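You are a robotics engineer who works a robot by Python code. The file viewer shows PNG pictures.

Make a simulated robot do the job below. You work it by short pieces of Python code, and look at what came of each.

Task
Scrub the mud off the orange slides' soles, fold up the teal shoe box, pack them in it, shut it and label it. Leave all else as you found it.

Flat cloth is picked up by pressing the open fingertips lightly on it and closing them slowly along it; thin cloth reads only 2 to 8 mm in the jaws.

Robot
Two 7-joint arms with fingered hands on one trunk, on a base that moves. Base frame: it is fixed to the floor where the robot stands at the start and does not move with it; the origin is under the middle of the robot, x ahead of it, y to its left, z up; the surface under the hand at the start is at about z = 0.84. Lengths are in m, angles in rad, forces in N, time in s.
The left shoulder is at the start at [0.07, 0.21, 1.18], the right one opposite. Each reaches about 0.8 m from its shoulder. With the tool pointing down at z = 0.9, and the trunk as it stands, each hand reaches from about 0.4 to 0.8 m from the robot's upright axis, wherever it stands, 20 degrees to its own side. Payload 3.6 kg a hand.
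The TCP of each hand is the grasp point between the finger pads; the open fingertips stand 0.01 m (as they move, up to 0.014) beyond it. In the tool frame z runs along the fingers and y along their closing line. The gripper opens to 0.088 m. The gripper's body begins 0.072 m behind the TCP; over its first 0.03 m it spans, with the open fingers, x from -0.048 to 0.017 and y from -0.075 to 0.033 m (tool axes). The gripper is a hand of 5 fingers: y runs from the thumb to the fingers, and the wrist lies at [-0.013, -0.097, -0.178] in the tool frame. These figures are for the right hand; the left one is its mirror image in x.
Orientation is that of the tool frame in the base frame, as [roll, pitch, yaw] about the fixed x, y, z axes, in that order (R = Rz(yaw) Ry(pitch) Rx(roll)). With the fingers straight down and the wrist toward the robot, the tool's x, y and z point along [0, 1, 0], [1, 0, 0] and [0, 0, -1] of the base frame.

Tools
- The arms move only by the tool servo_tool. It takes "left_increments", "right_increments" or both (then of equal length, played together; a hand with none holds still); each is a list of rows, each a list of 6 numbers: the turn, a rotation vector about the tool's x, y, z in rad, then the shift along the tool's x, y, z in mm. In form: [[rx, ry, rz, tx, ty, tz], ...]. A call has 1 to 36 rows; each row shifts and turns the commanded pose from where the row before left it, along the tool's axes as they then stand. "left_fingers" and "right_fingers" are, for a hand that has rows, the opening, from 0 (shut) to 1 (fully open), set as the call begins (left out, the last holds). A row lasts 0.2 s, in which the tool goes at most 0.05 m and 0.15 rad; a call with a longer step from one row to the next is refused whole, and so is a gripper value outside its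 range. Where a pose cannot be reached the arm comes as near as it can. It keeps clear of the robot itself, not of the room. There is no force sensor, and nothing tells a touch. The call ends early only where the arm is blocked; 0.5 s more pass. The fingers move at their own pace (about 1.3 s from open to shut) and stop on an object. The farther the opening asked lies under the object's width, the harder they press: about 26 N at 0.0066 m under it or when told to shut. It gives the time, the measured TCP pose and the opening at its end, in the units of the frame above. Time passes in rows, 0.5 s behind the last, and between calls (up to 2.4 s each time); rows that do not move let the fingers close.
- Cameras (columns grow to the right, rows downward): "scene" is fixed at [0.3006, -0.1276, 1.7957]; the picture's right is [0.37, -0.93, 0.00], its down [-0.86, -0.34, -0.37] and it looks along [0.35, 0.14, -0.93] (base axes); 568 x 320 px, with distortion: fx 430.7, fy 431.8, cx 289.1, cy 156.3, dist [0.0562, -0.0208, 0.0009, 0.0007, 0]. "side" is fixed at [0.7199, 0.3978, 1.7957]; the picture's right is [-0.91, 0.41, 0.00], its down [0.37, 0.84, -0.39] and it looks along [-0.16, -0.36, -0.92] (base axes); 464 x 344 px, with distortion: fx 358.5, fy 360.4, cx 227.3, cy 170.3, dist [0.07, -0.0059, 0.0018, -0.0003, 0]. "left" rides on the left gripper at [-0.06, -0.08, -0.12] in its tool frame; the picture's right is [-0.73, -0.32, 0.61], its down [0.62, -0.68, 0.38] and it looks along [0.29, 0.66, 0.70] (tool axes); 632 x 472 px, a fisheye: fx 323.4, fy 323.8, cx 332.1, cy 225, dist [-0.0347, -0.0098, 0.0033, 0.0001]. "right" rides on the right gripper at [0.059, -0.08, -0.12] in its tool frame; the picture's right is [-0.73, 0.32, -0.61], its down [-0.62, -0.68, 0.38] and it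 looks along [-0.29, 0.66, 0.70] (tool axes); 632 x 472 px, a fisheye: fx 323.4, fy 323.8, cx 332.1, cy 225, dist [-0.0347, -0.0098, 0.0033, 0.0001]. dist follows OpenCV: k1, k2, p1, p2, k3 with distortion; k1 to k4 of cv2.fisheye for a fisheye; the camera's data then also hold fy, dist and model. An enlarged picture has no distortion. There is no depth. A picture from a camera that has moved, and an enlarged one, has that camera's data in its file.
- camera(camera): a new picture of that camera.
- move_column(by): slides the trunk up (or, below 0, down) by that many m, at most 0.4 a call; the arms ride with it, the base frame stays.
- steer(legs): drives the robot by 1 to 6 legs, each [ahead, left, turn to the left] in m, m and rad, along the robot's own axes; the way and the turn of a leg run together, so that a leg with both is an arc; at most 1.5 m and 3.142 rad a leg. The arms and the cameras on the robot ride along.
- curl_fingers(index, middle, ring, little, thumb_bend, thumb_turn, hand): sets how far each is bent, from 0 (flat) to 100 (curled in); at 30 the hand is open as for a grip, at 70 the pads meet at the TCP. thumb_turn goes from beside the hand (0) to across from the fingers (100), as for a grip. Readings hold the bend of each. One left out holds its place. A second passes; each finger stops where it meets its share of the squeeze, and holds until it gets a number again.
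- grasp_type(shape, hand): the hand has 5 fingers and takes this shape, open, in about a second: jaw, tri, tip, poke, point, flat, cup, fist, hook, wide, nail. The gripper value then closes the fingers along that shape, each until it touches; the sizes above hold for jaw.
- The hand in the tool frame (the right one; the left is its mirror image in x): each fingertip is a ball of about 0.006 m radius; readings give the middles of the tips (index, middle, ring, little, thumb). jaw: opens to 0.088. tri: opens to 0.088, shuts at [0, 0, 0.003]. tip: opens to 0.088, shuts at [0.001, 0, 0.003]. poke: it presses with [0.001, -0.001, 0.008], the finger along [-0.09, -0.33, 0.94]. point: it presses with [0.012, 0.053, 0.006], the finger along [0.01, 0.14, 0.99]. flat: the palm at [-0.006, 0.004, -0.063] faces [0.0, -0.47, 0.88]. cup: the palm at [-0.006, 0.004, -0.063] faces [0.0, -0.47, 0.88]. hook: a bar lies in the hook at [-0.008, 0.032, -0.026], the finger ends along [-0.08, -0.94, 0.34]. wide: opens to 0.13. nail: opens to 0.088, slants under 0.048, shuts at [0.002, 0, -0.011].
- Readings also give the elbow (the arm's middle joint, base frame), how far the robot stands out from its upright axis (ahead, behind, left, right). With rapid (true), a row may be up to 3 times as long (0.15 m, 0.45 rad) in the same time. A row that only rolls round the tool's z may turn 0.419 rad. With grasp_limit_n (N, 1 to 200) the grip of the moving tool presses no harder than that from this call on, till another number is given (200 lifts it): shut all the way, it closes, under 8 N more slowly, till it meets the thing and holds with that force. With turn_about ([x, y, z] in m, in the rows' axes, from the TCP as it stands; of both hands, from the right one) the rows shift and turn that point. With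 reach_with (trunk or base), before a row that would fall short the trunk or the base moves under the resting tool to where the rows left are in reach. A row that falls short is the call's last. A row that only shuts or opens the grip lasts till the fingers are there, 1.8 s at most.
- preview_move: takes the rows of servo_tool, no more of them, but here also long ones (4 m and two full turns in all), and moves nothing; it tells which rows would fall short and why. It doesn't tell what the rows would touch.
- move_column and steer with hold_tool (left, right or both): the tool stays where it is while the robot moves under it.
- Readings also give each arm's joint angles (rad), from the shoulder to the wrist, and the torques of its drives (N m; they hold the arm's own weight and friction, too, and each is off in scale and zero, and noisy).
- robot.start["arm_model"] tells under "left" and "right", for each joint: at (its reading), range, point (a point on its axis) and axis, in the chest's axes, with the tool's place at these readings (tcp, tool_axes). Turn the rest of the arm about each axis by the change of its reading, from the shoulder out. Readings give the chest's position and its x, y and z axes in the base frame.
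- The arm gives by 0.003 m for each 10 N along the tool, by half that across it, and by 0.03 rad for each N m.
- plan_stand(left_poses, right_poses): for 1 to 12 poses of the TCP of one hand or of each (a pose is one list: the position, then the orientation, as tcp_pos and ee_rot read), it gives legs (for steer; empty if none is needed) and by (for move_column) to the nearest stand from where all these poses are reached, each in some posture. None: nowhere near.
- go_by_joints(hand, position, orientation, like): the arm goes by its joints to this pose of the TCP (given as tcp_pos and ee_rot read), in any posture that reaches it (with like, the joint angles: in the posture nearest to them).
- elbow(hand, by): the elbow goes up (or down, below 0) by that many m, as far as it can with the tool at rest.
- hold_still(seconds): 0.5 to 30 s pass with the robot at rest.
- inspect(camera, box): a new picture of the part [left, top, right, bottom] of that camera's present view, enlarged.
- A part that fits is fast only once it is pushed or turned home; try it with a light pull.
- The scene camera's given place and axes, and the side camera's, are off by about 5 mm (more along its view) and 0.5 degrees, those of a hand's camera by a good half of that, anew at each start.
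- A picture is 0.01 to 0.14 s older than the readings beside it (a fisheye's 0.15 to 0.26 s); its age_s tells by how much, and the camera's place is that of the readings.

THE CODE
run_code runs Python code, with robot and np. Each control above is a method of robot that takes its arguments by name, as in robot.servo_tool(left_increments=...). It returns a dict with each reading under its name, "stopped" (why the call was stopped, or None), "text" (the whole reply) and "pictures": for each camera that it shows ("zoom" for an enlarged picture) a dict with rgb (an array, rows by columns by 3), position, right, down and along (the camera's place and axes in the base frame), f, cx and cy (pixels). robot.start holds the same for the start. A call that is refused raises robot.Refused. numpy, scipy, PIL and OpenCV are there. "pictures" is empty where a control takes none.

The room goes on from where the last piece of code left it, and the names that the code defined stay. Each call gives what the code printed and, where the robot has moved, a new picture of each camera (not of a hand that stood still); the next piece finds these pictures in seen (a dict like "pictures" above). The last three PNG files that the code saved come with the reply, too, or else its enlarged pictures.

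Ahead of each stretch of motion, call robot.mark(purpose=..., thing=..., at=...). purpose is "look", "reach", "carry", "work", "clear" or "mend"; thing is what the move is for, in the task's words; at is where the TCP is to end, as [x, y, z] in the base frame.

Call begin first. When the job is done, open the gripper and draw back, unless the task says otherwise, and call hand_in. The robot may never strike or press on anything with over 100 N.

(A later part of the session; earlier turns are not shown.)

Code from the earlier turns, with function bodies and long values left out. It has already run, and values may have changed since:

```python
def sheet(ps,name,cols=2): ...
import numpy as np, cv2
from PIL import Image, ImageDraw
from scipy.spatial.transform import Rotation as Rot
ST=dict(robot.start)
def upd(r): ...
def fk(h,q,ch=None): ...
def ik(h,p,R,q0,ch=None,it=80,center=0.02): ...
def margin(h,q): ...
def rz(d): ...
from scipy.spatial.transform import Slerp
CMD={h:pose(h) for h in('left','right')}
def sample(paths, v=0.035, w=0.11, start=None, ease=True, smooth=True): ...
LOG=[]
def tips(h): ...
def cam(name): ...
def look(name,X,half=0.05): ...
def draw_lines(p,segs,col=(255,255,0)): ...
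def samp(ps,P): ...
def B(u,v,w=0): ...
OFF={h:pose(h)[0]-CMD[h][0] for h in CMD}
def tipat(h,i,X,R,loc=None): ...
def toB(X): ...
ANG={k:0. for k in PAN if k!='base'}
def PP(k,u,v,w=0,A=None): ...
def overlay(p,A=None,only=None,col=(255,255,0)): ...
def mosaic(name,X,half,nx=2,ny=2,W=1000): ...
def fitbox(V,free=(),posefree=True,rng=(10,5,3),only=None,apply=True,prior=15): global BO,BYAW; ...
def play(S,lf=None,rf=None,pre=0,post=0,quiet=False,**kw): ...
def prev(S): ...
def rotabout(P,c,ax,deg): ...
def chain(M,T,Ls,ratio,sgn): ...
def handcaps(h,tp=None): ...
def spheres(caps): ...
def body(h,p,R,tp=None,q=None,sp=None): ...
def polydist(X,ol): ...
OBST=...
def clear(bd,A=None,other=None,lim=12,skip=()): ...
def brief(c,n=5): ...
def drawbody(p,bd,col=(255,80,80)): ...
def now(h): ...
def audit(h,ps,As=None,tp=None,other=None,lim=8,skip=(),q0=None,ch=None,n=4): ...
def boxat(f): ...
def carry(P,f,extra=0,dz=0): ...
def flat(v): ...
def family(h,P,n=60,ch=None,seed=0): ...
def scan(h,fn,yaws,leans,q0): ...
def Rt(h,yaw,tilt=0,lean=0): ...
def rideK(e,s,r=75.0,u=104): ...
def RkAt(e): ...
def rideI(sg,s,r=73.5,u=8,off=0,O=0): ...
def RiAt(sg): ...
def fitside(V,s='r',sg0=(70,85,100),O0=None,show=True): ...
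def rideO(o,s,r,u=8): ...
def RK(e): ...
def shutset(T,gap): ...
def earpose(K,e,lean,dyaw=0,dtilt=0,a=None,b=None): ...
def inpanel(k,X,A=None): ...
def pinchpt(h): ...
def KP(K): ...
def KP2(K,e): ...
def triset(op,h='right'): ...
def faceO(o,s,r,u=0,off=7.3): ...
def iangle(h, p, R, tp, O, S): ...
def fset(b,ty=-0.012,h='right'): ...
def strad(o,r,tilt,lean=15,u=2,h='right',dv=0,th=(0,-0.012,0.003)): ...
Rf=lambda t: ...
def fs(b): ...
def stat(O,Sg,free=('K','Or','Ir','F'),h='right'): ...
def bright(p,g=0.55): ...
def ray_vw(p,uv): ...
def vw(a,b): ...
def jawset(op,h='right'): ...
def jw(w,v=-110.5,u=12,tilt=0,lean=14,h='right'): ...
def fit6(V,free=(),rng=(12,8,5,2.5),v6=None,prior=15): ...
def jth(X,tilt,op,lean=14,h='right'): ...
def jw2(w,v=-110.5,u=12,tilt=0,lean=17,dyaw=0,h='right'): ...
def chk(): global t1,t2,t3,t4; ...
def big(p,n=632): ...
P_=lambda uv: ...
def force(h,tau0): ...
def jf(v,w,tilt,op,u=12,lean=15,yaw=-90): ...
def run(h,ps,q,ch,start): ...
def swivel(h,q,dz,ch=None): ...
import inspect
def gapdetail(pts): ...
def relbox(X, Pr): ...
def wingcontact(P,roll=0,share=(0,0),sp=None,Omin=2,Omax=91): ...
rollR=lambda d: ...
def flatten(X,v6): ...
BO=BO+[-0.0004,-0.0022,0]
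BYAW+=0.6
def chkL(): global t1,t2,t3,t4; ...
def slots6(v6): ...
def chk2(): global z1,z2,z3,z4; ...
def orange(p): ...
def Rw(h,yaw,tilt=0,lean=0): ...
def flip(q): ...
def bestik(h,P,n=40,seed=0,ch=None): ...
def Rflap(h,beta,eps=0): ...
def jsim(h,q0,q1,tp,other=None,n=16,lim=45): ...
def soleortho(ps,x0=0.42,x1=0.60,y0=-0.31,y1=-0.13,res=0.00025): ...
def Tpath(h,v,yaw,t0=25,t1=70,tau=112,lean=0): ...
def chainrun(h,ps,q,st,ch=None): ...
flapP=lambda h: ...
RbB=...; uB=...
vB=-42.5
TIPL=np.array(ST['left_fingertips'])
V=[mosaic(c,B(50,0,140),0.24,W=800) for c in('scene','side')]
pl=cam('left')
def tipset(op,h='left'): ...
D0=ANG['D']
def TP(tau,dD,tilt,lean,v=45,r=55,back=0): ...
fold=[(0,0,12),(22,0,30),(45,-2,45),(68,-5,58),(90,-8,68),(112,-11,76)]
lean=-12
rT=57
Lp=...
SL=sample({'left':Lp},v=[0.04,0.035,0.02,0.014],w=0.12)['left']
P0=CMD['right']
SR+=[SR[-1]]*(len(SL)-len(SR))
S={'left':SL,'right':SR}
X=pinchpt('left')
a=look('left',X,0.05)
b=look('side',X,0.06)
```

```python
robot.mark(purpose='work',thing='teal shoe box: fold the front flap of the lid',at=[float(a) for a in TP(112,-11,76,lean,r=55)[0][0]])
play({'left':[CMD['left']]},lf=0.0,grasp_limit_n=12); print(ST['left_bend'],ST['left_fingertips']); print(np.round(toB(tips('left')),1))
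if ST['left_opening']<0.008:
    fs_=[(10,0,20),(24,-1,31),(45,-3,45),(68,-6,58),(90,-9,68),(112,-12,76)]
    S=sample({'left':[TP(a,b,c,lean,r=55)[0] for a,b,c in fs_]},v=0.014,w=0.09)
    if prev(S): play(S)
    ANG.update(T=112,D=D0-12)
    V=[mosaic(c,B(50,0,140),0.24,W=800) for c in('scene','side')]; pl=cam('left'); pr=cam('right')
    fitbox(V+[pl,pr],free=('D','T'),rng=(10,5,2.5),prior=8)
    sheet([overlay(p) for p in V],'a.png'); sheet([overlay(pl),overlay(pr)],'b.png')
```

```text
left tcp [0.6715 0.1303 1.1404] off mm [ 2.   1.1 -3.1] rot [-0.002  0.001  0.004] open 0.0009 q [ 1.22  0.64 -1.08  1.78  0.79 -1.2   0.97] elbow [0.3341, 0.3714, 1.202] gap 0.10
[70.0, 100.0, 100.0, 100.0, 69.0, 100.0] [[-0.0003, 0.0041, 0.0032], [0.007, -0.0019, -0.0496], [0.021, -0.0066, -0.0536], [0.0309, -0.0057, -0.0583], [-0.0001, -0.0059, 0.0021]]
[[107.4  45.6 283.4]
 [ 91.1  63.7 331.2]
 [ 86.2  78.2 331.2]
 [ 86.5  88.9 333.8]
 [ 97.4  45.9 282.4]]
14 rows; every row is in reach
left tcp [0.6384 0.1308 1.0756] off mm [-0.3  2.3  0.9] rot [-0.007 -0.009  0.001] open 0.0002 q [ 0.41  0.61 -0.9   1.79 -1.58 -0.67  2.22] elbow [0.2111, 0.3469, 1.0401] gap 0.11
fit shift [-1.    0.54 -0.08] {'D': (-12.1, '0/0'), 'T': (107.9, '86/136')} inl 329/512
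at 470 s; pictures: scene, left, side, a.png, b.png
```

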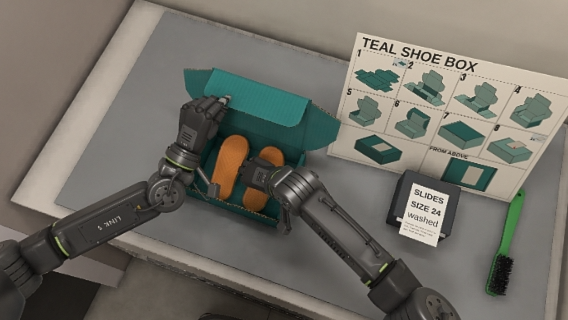

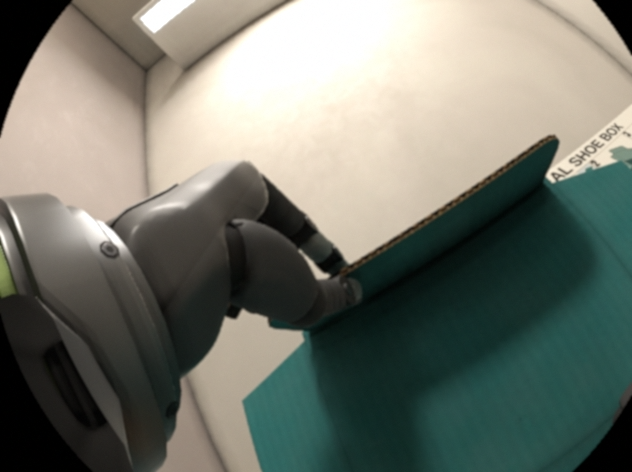

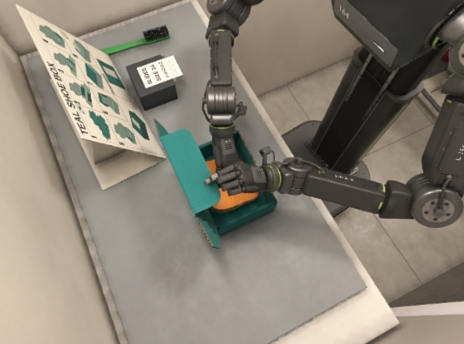

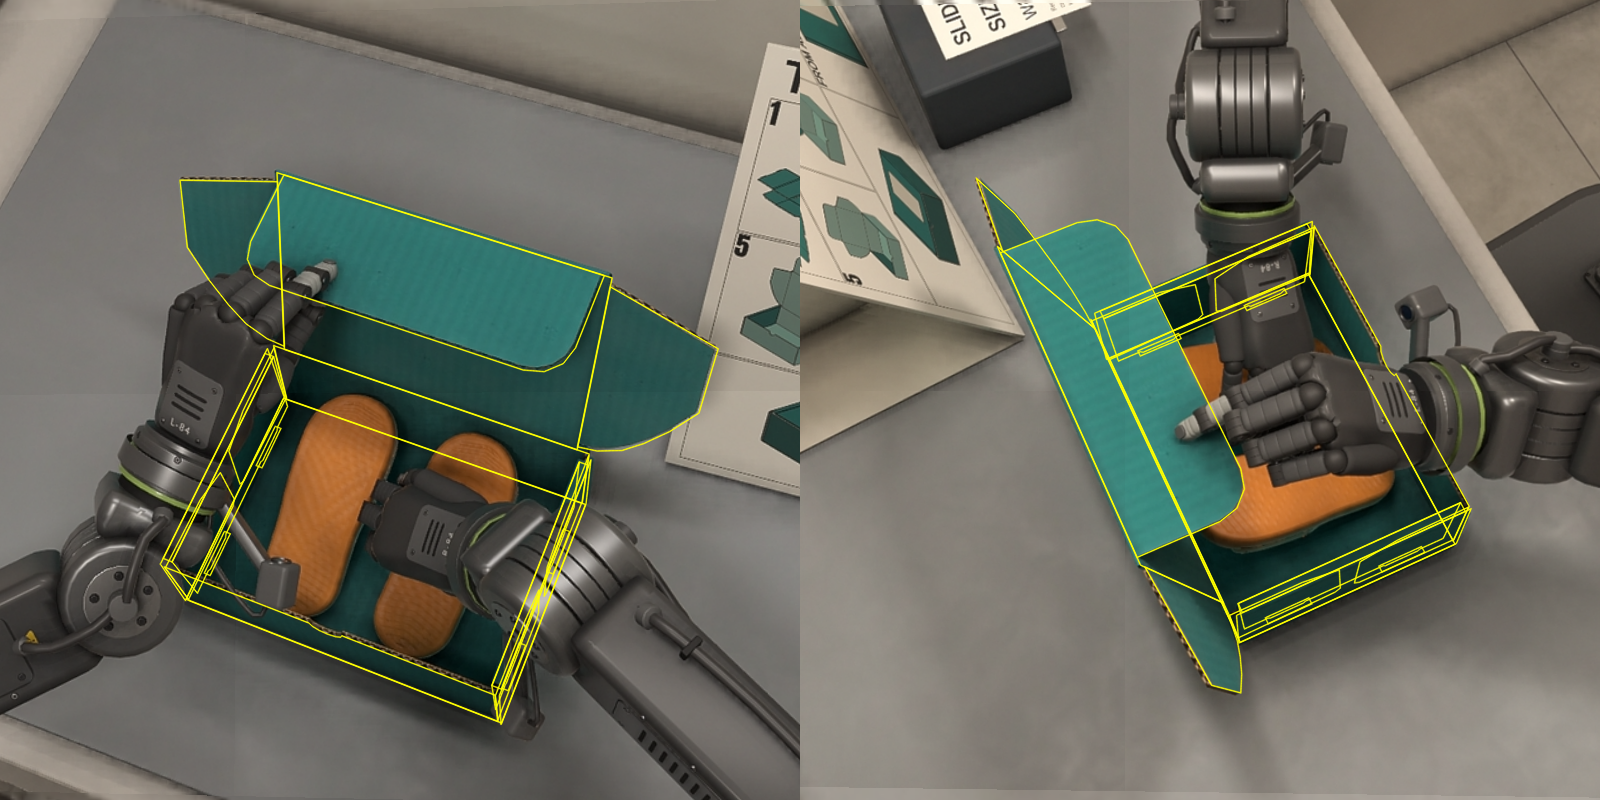

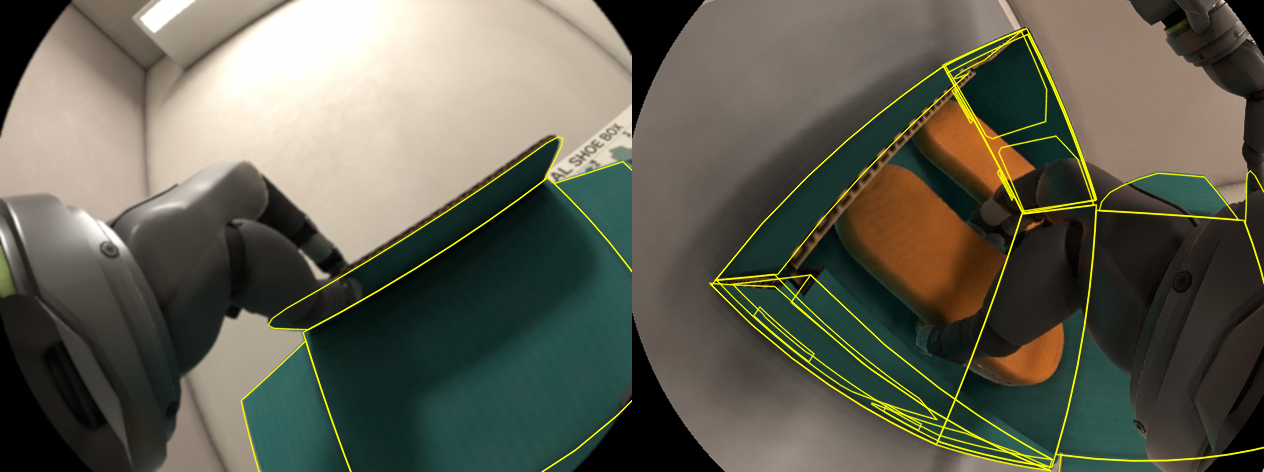

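```python
for i,(uc,hu,top) in enumerate(((-46,24,31),(0,23,49),(50,28,66))): OBST['inB%d'%i]=(B(uc,-42,top/2),np.array([hu,28 if i<2 else 32,top/2])/1000)
def FP(h,al,D,beta,eps,op=None,s=108,d=54,back=0,tau=62):
    sg=-1 if h=='right' else 1; k='dfr' if h=='right' else 'dfl'; A={'dfl':al,'dfr':al,'D':D,'T':tau}; R=Rflap(h,beta,eps)
    if op is None: return tipat(h,0,PP(k,155+s,sg*(102.4+d),-1.3,A=A)-R[:,2]*back/1000,R,[0,0,0.003]),A
    return tipat(h,0,PP(k,155+s,sg*(102.4+d),-8.4,A=A)-R[:,2]*back/1000,R,tipset(op,h)[0]),A
Dr=-5
plan=[(0,Dr,12,20,None),(20,Dr,25,20,None),(45,-2,40,20,None),(70,0,52,20,None),(88,2,52,20,0.3),(105,5,50,20,0.3),(106,20,48,23,0.3),(106,35,46,27,0.3),(106,52,45,32,0.3)]
qs={'left':np.array([0.3,0.7,-0.6,1.9,-0.3,-0.7,1.8]),'right':np.array([0.15,0.33,-0.21,1.9,0.52,-0.68,1.21])}
for al,D,be,ep,op in plan:
    bd={}; ms=[]
    for h in qs:
        P,A=FP(h,al,D,be,ep,op); qs[h],e1,e2=ik(h,*P,qs[h],it=40); bd[h]=body(h,P[0]+OFF[h],P[1],tp=tipset(op or 0.02,h),q=qs[h]); ms.append('%.2f/%.3f'%(margin(h,qs[h]),e1+e2/4))
    print((al,D,be,ep),np.round(toB(P[0])),ms,'wr %.0f'%(1000*np.linalg.norm(fk('left',qs['left'])[2][5]-fk('right',qs['right'])[2][5])),brief(clear(bd['right'],A,other=bd['left'],lim=25),8))
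```

```text
(0, -5, 12, 20) [ 101. -159.  182.] ['0.58/0.000', '0.71/0.000'] wr 613 thumb3/dfr:-0.2 index3/dfr:0.3 index2/dfr:7.9 middle2/dfr:8.6 middle3/dfr:9.1 thumb2/dfr:10.8 ring2/dfr:17.7 ring3/dfr:18.2
(20, -5, 25, 20) [  82. -156.  185.] ['0.89/0.000', '0.52/0.000'] wr 540 thumb3/dfr:-0.1 index3/dfr:0.4 middle2/dfr:9 thumb2/dfr:9.4 middle3/dfr:9.5 index2/dfr:9.5 ring2/dfr:17.2 ring3/dfr:17.7
(45, -2, 40, 20) [  56. -143.  187.] ['0.60/0.000', '0.40/0.000'] wr 425 thumb3/dfr:-0 index3/dfr:0.5 thumb2/dfr:7.2 middle2/dfr:10.1 middle3/dfr:10.6 index2/dfr:11.7 ring2/dfr:17.4 ring3/dfr:17.9
(70, 0, 52, 20) [  39. -123.  186.] ['0.44/0.000', '0.36/0.000'] wr 305 thumb3/dfr:-0.3 index3/dfr:0.2 thumb2/dfr:4.4 middle2/dfr:12 middle3/dfr:12.5 index2/dfr:13.4 ring2/dfr:18.4 ring3/dfr:18.9
(88, 2, 52, 20) [ 20. -98. 185.] ['0.37/0.000', '0.35/0.000'] wr 255 index3/dfr:-0.2 index2/dfr:13.8 middle2/dfr:14 middle3/dfr:14.5 thumb3/dfr:19.4 ring2/dfr:24.4 ring3/dfr:25
(105, 5, 50, 20) [ 13. -83. 182.] ['0.35/0.000', '0.35/0.000'] wr 238 index3/dfr:-0.2 index2/dfr:14 thumb3/dfr:17.7 middle2/dfr:18.4 middle3/dfr:18.9
(106, 20, 48, 23) [-13. -82. 164.] ['0.31/0.000', '0.37/0.000'] wr 246 index3/dfr:-0.2 index2/dfr:13.1 thumb3/dfr:17 middle2/dfr:17.6 middle3/dfr:18.1 thumb2/dfr:23.8
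(106, 35, 46, 27) [-34. -83. 140.] ['0.29/0.000', '0.37/0.000'] wr 254 index3/dfr:-0.2 index2/dfr:12.1 thumb3/dfr:15.1 middle2/dfr:15.4 middle3/dfr:15.9 thumb2/dfr:20.2
(106, 52, 45, 32) [-48. -83. 107.] ['0.32/0.000', '0.40/0.000'] wr 252 index3/dfr:-0.2 thumb0/T:9.3 index2/dfr:10.8 thumb3/dfr:12.4 thumb1/T:13.3 middle2/dfr:13.6 middle3/dfr:14.1 little2/Sr:17.5
at 470 s; pictures: none, as the robot has not moved
```

```python
Pn=CMD['left']
Lp=[(Pn[0]-Pn[1][:,2]*0.012+[0,0,0.006],Pn[1]),(B(22,66,228),Rt('left',-8,70,-16)),(B(18,130,222),Slerp([0,1],Rot.from_matrix([Rt('left',-8,70,-16),Rflap('left',12,20)]))(0.4).as_matrix()),(B(48,200,205),Slerp([0,1],Rot.from_matrix([Rt('left',-8,70,-16),Rflap('left',12,20)]))(0.82).as_matrix()),FP('left',0,Dr,12,20,back=48)[0]]
Rm=Slerp([0,1],Rot.from_matrix([RbB,Rflap('right',12,20)]))
Rp=[(B(uB-1,vB,42),RbB),(B(uB-3,vB-3,90),RbB),(B(5,-90,135),Rm(0.25).as_matrix()),(B(40,-185,180),Rm(0.75).as_matrix()),FP('right',0,Dr,12,20,back=62)[0]]
S=sample({'left':Lp,'right':Rp},v=[0.008,0.025,0.035,0.035,0.03],w=0.125)
As=[{'T':t,'D':d} for t,d in zip(np.interp(range(len(S['left'])),[0,3,5],[105,80,62]),np.interp(range(len(S['left'])),[0,4],[-12,Dr]))]
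ql=np.array(ST['left_joint angles']); qr=np.array(ST['right_joint angles'])
for i,(Pl,Pr) in enumerate(zip(S['left'],S['right'])):
    ql=ik('left',*Pl,ql,it=14)[0]; qr=ik('right',*Pr,qr,it=14)[0]
    bl=body('left',*Pl,tp=tipset(0.7),q=ql); br=body('right',*Pr,tp=jawset(0.7),q=qr)
    print(i,'m %.2f %.2f g %.3f'%(margin('left',ql),margin('right',qr),min(gapdetail(fk('left',ql)[2]).values())),'L',brief(clear(bl,As[i],other=br,lim=15),2),'| R',brief(clear(br,As[i],lim=15,skip=('inB0','inB1','inB2')),2))
prev(S)
```

```text
0 m 0.72 0.53 g 0.137 L ring2/T:4.7 middle2/T:5.1 | R ring2/inA2:1.5 ring3/inA2:2
1 m 0.68 0.52 g 0.132 L middle2/T:4.5 middle3/T:5 | R ring2/inA2:1.8 ring3/inA2:2.3
2 m 0.61 0.48 g 0.112 L index3/T:13.1 middle2/T:14.1 | R ring3/inA2:6.9 ring2/inA2:8.6
3 m 0.54 0.43 g 0.084 L index3/T:6.4 | R 
4 m 0.52 0.43 g 0.071 L index3/T:2.9 | R 
5 m 0.49 0.46 g 0.063 L index3/T:13.3 | R 
6 m 0.43 0.50 g 0.058 L  | R 
7 m 0.44 0.54 g 0.056 L  | R 
8 m 0.50 0.59 g 0.051 L  | R 
9 m 0.56 0.60 g 0.048 L  | R 
10 m 0.59 0.59 g 0.044 L  | R 
11 m 0.63 0.59 g 0.039 L  | R 
12 m 0.66 0.58 g 0.034 L  | R 
13 m 0.66 0.58 g 0.030 L  | R 
14 m 0.66 0.58 g 0.027 L  | R 
15 m 0.64 0.58 g 0.025 L  | R 
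16 m 0.61 0.58 g 0.024 L  | R 
17 m 0.57 0.58 g 0.024 L  | R 
18 m 0.54 0.58 g 0.025 L  | R 
19 m 0.50 0.59 g 0.028 L  | R 
20 m 0.47 0.60 g 0.034 L  | R 
21 m 0.43 0.62 g 0.041 L  | R 
22 m 0.44 0.63 g 0.043 L  | R 
23 rows; every row is in reach
at 470 s; pictures: scene, side
```

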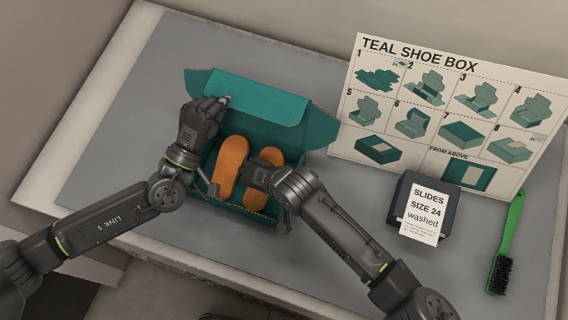

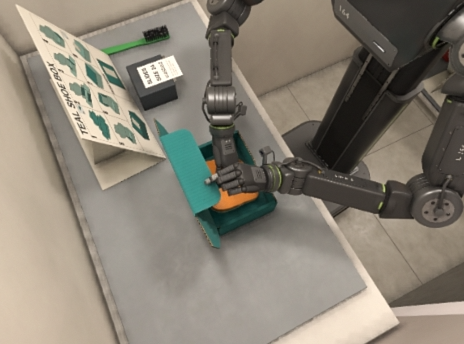

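```python
Lp[1]=(B(12,66,228),Lp[1][1]); Lp[2]=(B(10,130,222),Lp[2][1])
S=sample({'left':Lp,'right':Rp},v=[0.008,0.025,0.035,0.035,0.03],w=0.125)
robot.mark(purpose='reach',thing='teal shoe box: side flaps of the lid',at=[float(a) for a in Rp[-1][0]])
play(S,lf=0.7,rf=0.7,pre=2)
r=upd(robot.grasp_type(shape='tip',hand='right')); print(ST['right_fingertips'],ST['right_opening'])
V=[mosaic(c,B(50,0,140),0.24,W=800) for c in('scene','side')]; pl=cam('left'); pr=cam('right')
best=None
ANG.update(T=62,D=-6)
fitbox(V+[pl,pr],free=('D','T','dfl','dfr'),rng=(16,10,5,2.5),prior=10); print(BO,BYAW)
sheet([overlay(p) for p in V],'a.png'); sheet([overlay(pl),overlay(pr)],'b.png')
```

```text
left tcp [0.6573 0.2891 1.0501] off mm [ 1.1  2.1 -3.2] rot [-0.007 -0.003  0.005] open 0.0612 q [ 0.85  0.96 -1.02  1.29 -0.58  0.56  3.03] elbow [0.2354, 0.4332, 1.1566] gap 0.03
right tcp [ 0.6628 -0.1317  1.0579] off mm [ 0.1 -0.  -0. ] rot [-0.003  0.005 -0.001] open 0.0604 q [ 0.18  0.64 -0.2   1.9   1.   -0.62  1.06] elbow [0.2805, -0.4078, 1.0382] gap 0.14
[[0.0012, 0.0486, 0.002], [-0.0071, -0.0031, -0.0382], [-0.0218, -0.0056, -0.0437], [-0.0312, -0.0071, -0.0468], [-0.0001, -0.0496, 0.0001]] 0.0877
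fit shift [ -9.02 -10.53   0.32] {'D': (-2.3, '0/0'), 'T': (52.3, '90/116'), 'dfl': (0.8, '78/97'), 'dfr': (0.1, '74/75')} inl 358/536
[0.5598 0.0715 0.8548] 1.5401716131645968
at 479 s; pictures: scene, right, left, side, a.png, b.png
```

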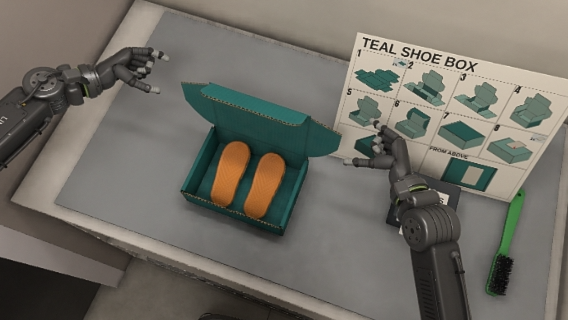

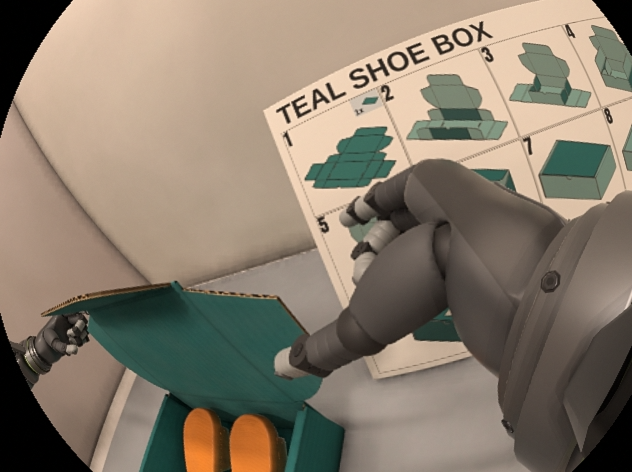

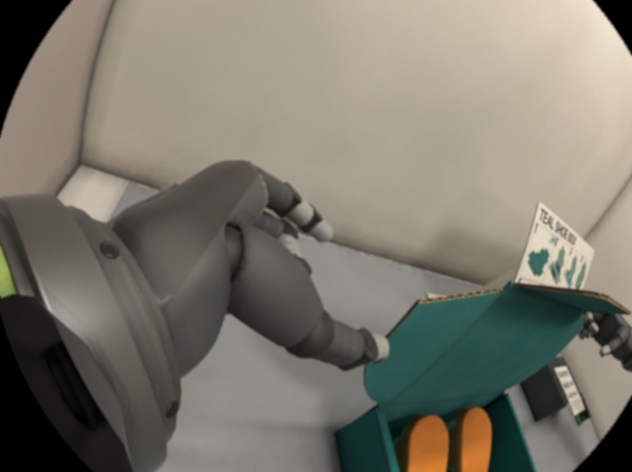

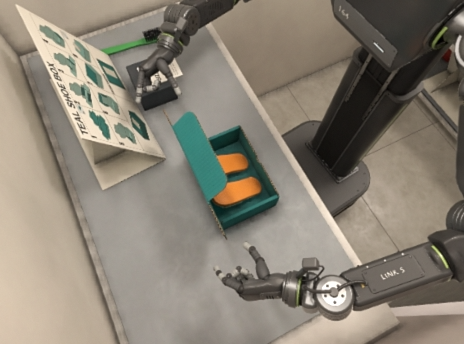

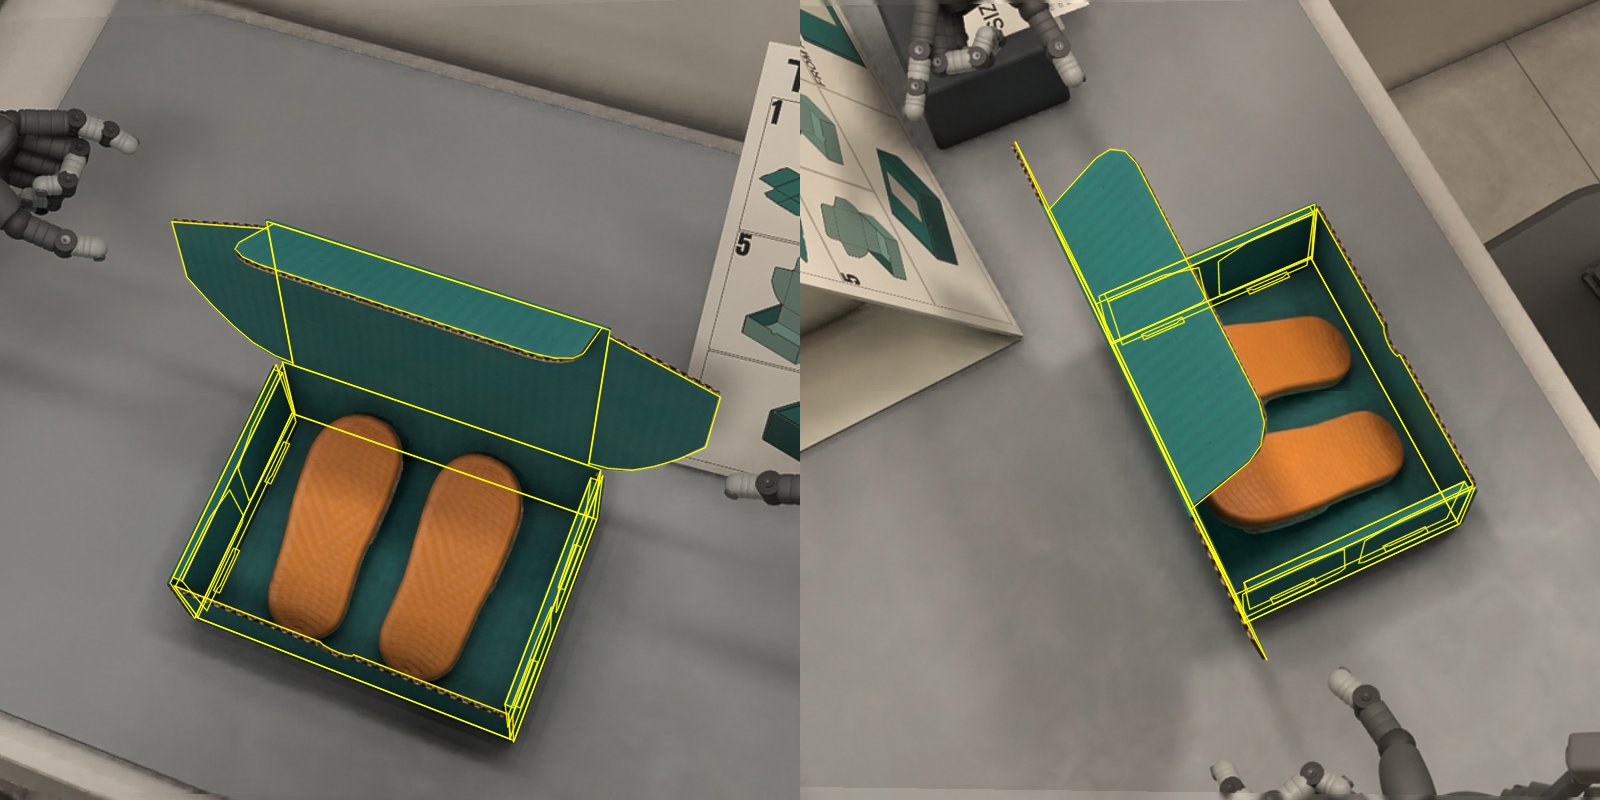

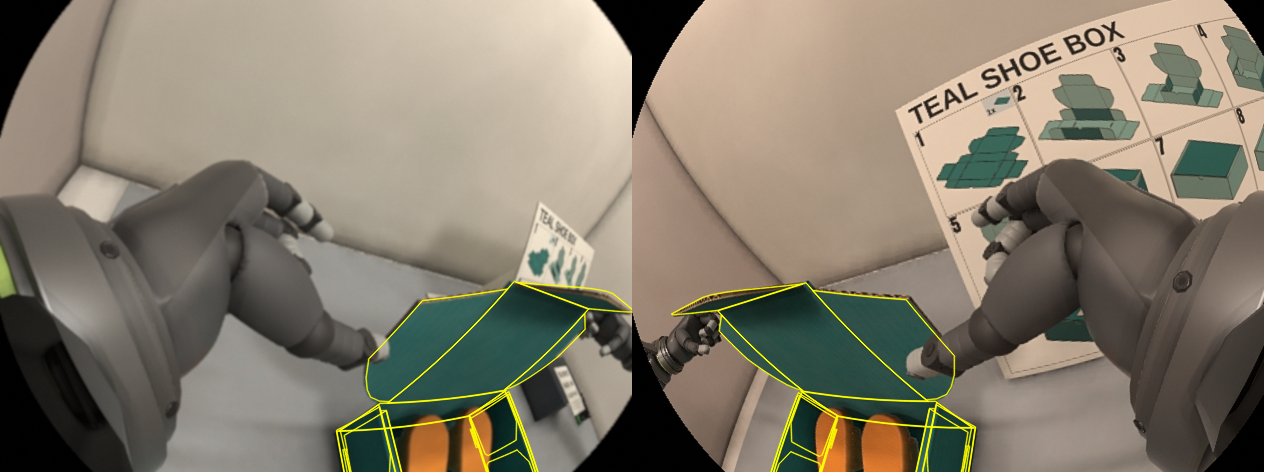

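```python
def orthoB(ps,u0,u1,v0,v1,w,res=0.35,grid=20):
    us=np.arange(u1,u0,-res); vs=np.arange(v1,v0,-res); U,V_=np.meshgrid(us,vs,indexing='ij')
    P=np.stack([U,V_,np.full_like(U,w)],-1)/1000@rz(BYAW).T+BO; out=np.nan_to_num(samp(ps,P)).astype(np.uint8)
    for gu in np.arange(np.ceil(u0/grid)*grid,u1,grid):
        cv2.putText(out,'%d'%gu,(0,int((u1-gu)/res)+4),0,0.4,(255,255,0),1)
        for gv in np.arange(np.ceil(v0/grid)*grid,v1,grid): cv2.drawMarker(out,(int(round((v1-gv)/res)),int(round((u1-gu)/res))),(255,255,0),cv2.MARKER_CROSS,7,1)
    for gv in np.arange(np.ceil(v0/grid)*grid,v1,grid): cv2.putText(out,'%d'%gv,(int((v1-gv)/res)-10,12),0,0.4,(255,255,0),1)
    return out
Image.fromarray(np.hstack([orthoB([V[1]],-100,100,-125,125,14),orthoB([V[0]],-100,100,-125,125,58)])).save('a.png')
for k in list(OBST):
    if k.startswith('in'): OBST[k]=(OBST[k][0]+[-0.01,-0.01,0],OBST[k][1])
Dr=ANG['D']
plan=[(0,Dr,12,20,None),(20,Dr,25,20,None),(45,-1,40,20,None),(70,0,52,20,None),(88,2,52,20,0.3),(105,5,50,20,0.3),(106,20,48,23,0.3),(106,35,46,27,0.3),(106,52,45,32,0.3)]
S=sample({h:[FP(h,*p)[0] for p in plan] for h in('left','right')},v=0.02)
print(prev(S)); print(ST['left_joint angles'])
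chainrun('left',[FP('left',*p)[0] for p in plan],np.array(ST['left_joint angles']),CMD['left'])
```

```text
18 rows; every row is in reach
True
[0.848, 0.96, -1.021, 1.285, -0.585, 0.562, 3.026]
left 0.15/0.03/0.000 0.30/0.02/0.000 0.54/0.02/0.000 0.40/0.06/0.000 0.33/0.10/0.000 0.32/0.10/0.000 0.27/0.16/0.000 0.26/0.15/0.000 0.27/0.14/0.000 [-0.03  0.76 -0.64  2.23 -0.3  -0.85  2.2 ] [0.1  0.37 1.04]
at 479 s; pictures: scene, side, a.png
```

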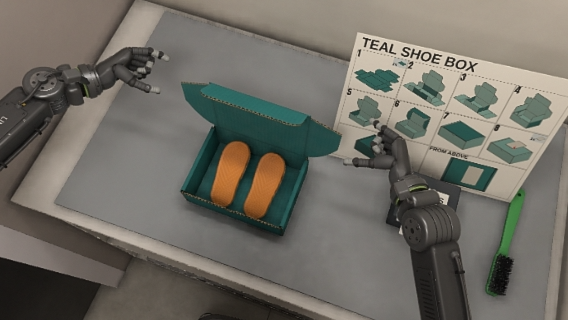

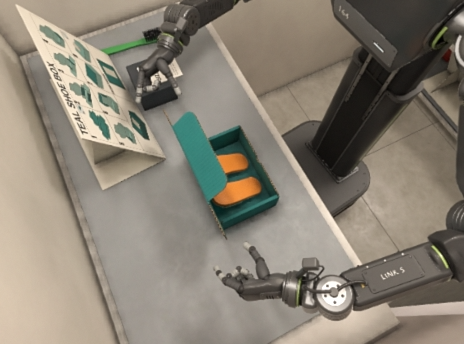

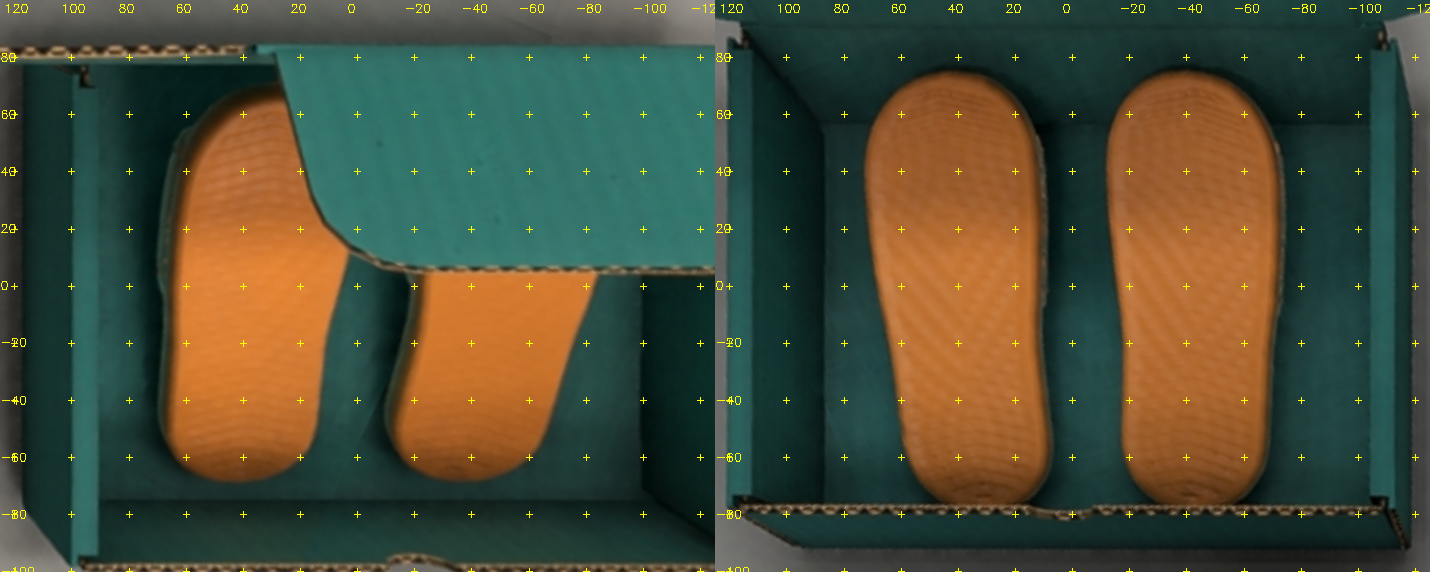

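```python
paths={h:[FP(h,0,Dr,12,20,back=26)[0],FP(h,0,Dr,12,20,d=54.5)[0]] for h in('left','right')}
S=sample(paths,v=[0.018,0.012])
for h in S: audit(h,S[h][-3:],tp=tipset(0.45,h),lim=12)
if prev(S):
    robot.mark(purpose='reach',thing='teal shoe box: side flaps of the lid',at=[float(a) for a in paths['right'][-1][0]])
    play(S,lf=0.45,rf=0.45)
for h in S: print(h,np.round(toB(tips(h)[[0,4]]),1))
a=look('left',pinchpt('left'),0.05); b=look('right',pinchpt('right'),0.05); sheet([overlay(a,only=('dfl',)),overlay(b,only=('dfr',))],'a.png')
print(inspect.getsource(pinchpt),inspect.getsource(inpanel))
```

```text
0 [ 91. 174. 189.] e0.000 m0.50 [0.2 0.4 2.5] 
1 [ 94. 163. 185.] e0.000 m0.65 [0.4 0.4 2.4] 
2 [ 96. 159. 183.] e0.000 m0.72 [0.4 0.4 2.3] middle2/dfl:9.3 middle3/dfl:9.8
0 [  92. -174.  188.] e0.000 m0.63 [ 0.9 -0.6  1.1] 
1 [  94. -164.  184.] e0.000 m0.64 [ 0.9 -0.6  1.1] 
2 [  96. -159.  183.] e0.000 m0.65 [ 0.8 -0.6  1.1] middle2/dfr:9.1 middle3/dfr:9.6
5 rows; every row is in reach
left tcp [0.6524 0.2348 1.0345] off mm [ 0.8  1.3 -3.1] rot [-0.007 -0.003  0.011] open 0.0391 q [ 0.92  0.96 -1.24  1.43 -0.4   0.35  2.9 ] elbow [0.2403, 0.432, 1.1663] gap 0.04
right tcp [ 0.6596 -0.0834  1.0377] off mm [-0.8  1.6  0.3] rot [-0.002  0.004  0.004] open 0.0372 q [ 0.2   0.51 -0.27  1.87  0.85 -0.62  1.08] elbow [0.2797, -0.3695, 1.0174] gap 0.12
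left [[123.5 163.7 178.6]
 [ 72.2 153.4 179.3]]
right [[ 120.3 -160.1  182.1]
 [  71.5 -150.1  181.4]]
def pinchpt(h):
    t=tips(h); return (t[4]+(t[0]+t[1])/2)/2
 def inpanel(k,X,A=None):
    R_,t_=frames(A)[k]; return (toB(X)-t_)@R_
at 481 s; pictures: scene, right, left, side, a.png
```

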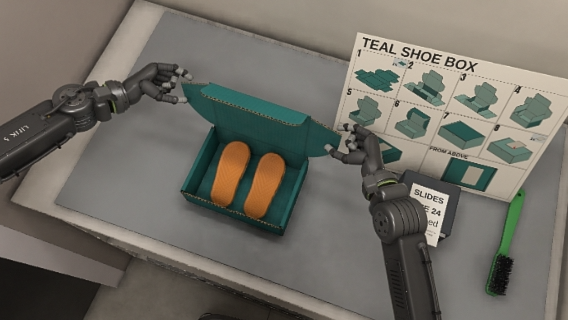

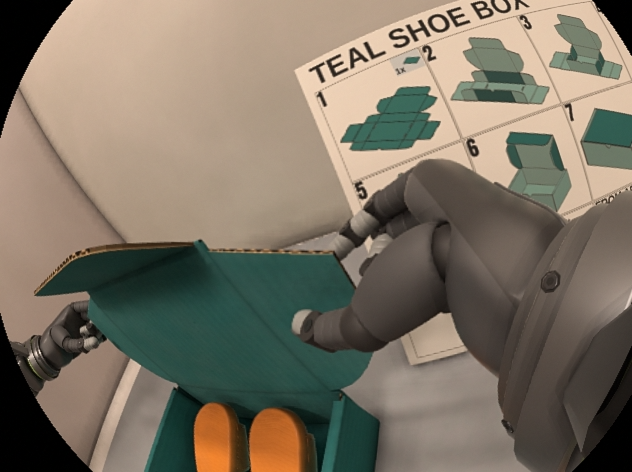

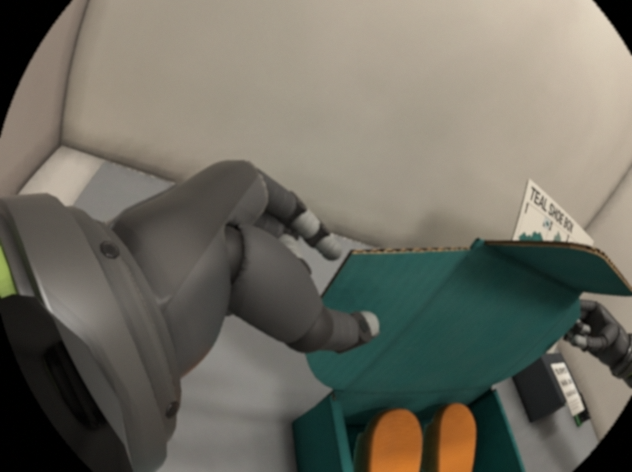

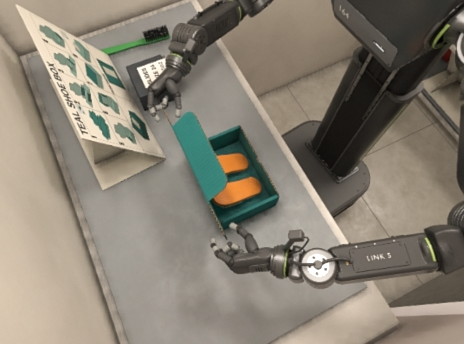

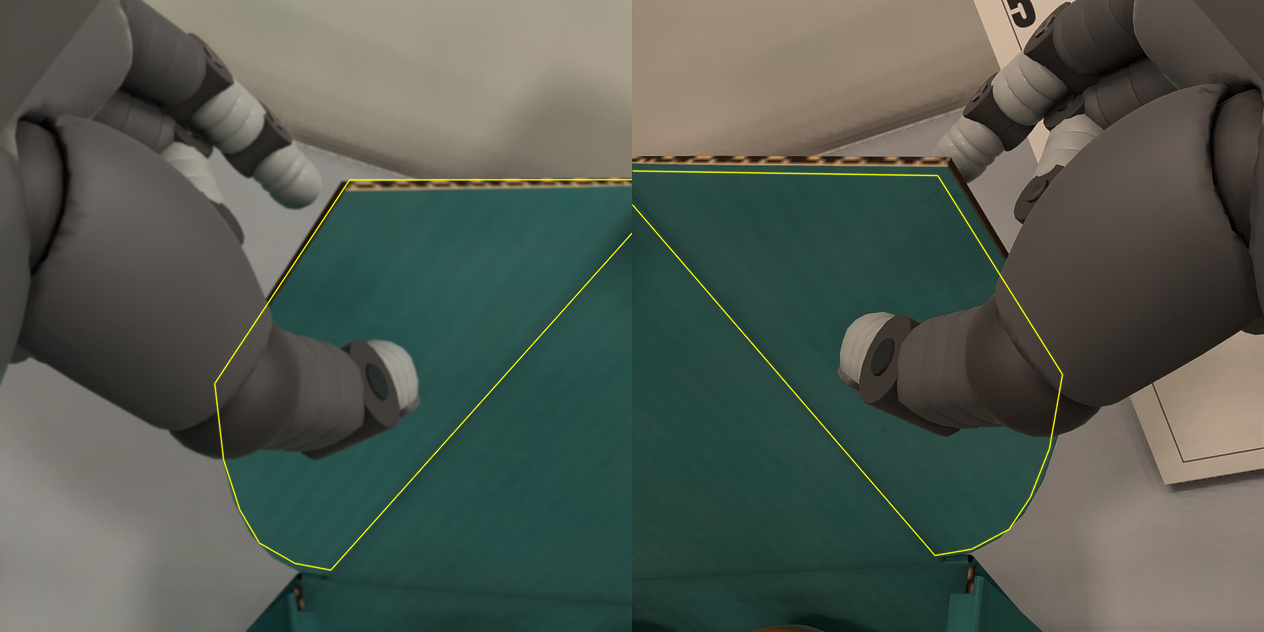

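```python
HH=('left','right')
plan=[(10,Dr+0.5,19,20),(24,Dr+1,28,20),(46,-1,41,20),(70,0,52,20)]
paths={h:[FP(h,*p,d=54.5)[0] for p in plan] for h in HH}
robot.mark(purpose='work',thing='teal shoe box: fold the side flaps of the lid',at=[float(a) for a in paths['right'][-1][0]])
play({h:[CMD[h]] for h in HH},lf=0.0,rf=0.0,grasp_limit_n=12,quiet=True); print(ST['left_opening'],ST['right_opening'])
S=sample(paths,v=0.011,w=0.075)
if max(ST['left_opening'],ST['right_opening'])<0.008 and prev(S):
    play(S)
    ANG.update(dfl=70,dfr=70,D=0)
    V=[mosaic(c,B(50,0,140),0.24,W=800) for c in('scene','side')]; pl=cam('left'); pr=cam('right')
    fitbox(V+[pl,pr],free=('D','T','dfl','dfr'),rng=(8,5,2.5),prior=10); print(BO,BYAW)
    sheet([overlay(p) for p in V],'a.png'); sheet([overlay(pl),overlay(pr)],'b.png')
    for h in HH: print(h,np.round(inpanel('df'+h[0],tips(h)[0]),1),np.round(inpanel('df'+h[0],tips(h)[4]),1))
```

```text
0.0001 0.0
11 rows; every row is in reach
left tcp [0.5938 0.2005 1.0382] off mm [-0.8  4.2 -3.2] rot [-0.005 -0.002  0.016] open 0.0006 q [ 0.46  0.94 -0.95  2.12 -0.33 -0.91  2.71] elbow [0.1833, 0.4179, 1.1058] gap 0.05
right tcp [ 0.6016 -0.0538  1.0421] off mm [ 0.  -2.9  0.9] rot [-0.004  0.002 -0.011] open 0.0 q [ 0.04  0.2  -0.57  2.16 -0.7  -1.12  2.15] elbow [0.2199, -0.2832, 0.9792] gap 0.14
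fit shift [ -7.9  -14.11   1.94] {'D': (-2.1, '0/0'), 'T': (54.5, '115/150'), 'dfl': (48.2, '47/68'), 'dfr': (73.8, '16/32')} inl 273/432
[0.5519 0.0574 0.8548] 3.4777677754781413
left [259.9 157.8  -3.1] [259.8 160.1   5.3]
right [ 263.3 -151.3    0.4] [ 263.3 -156.5   10.4]
at 487 s; pictures: scene, right, left, side, a.png, b.png
```

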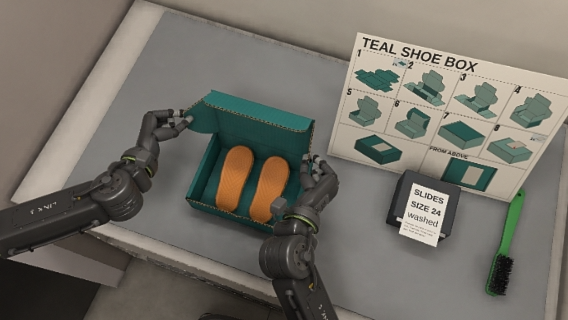

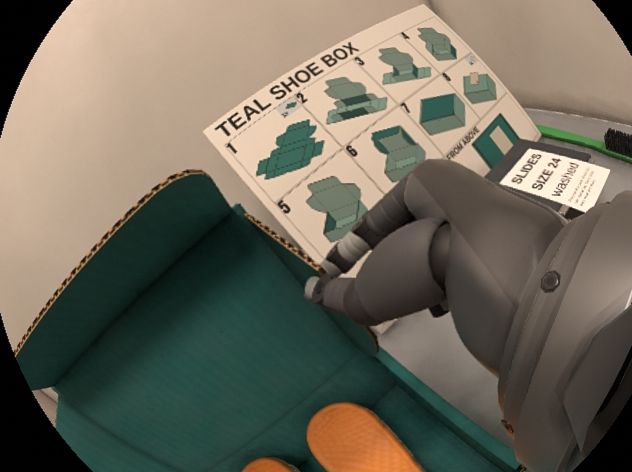

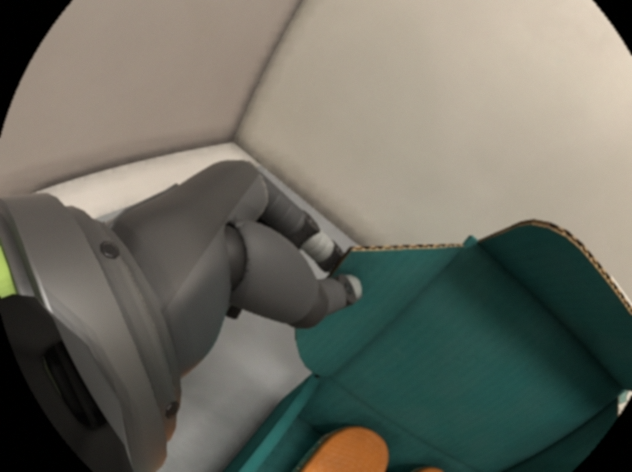

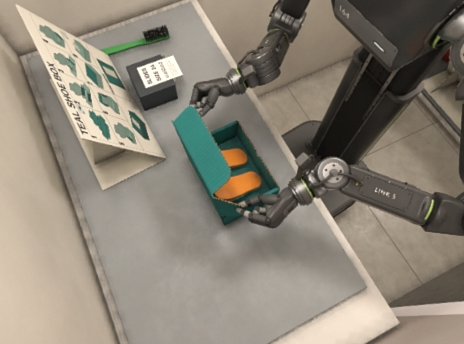

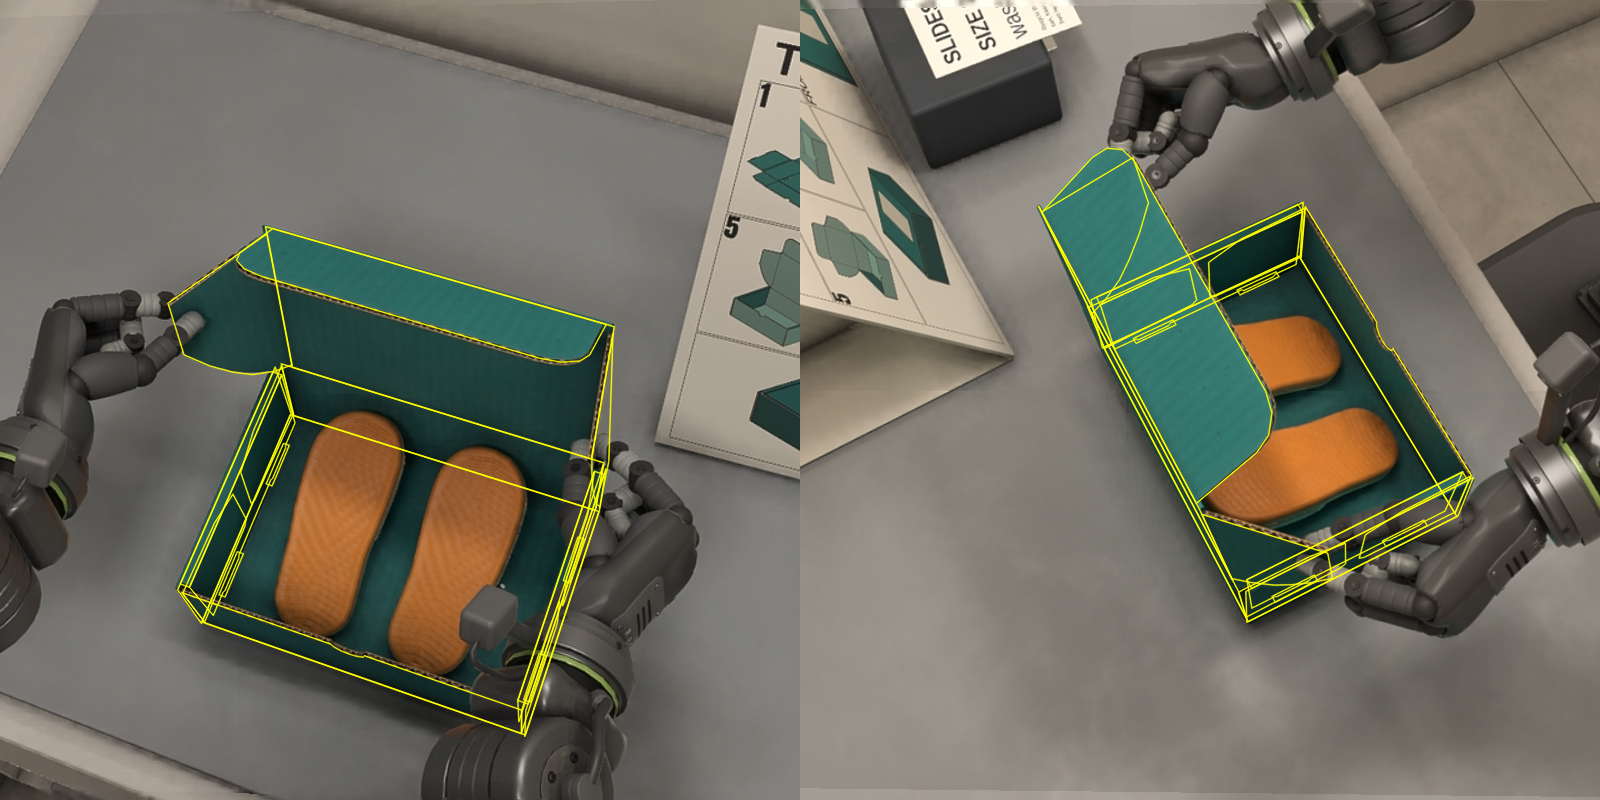

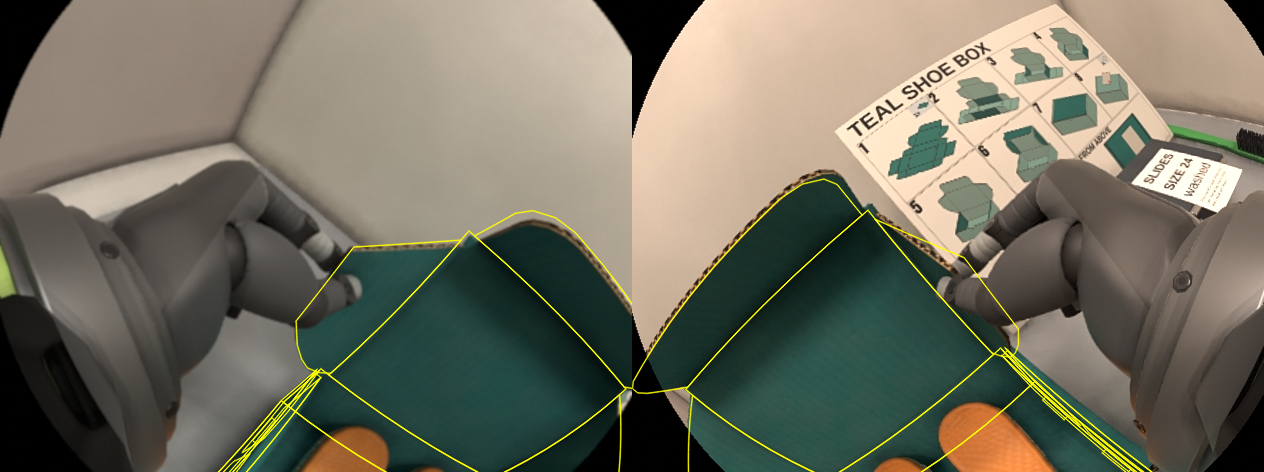

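```python
V=[mosaic(c,B(50,0,140),0.24,W=800) for c in('scene','side')]; pl=cam('left'); pr=cam('right')
ANG.update(dfr=82)
v6,A6,segs=fit6(V+[pl,pr],free=('D','T','dfl','dfr'),rng=(8,5,3,2))
sheet([draw_lines(p,segs,(255,255,0)) for p in V],'a.png'); sheet([draw_lines(p,segs,(255,255,0)) for p in(pl,pr)],'b.png')
for h in HH: print(h,[np.round(inpanel('df'+h[0],flatten(t,v6),A6),1) for t in tips(h)[[0,4]]],ST[h+'_bend'])
```

```text
dx dy dyaw roll pitch dz [ 2.19 -0.17  0.22  0.62 -0.9  -4.67] {'D': (-1.6, '0/0'), 'T': (49.8, '111/140'), 'dfl': (45.2, '49/70'), 'dfr': (82.9, '17/29')} inl 309/422
left [array([262.6, 157.9,  -3.1]), array([262.7, 159.8,   5.4])] [68.0, 100.0, 100.0, 100.0, 69.0, 100.0]
right [array([ 268.9, -149.6,   -5.3]), array([ 269. , -156.3,    3.7])] [69.0, 100.0, 100.0, 100.0, 72.0, 100.0]
at 487 s; pictures: a.png, b.png
```

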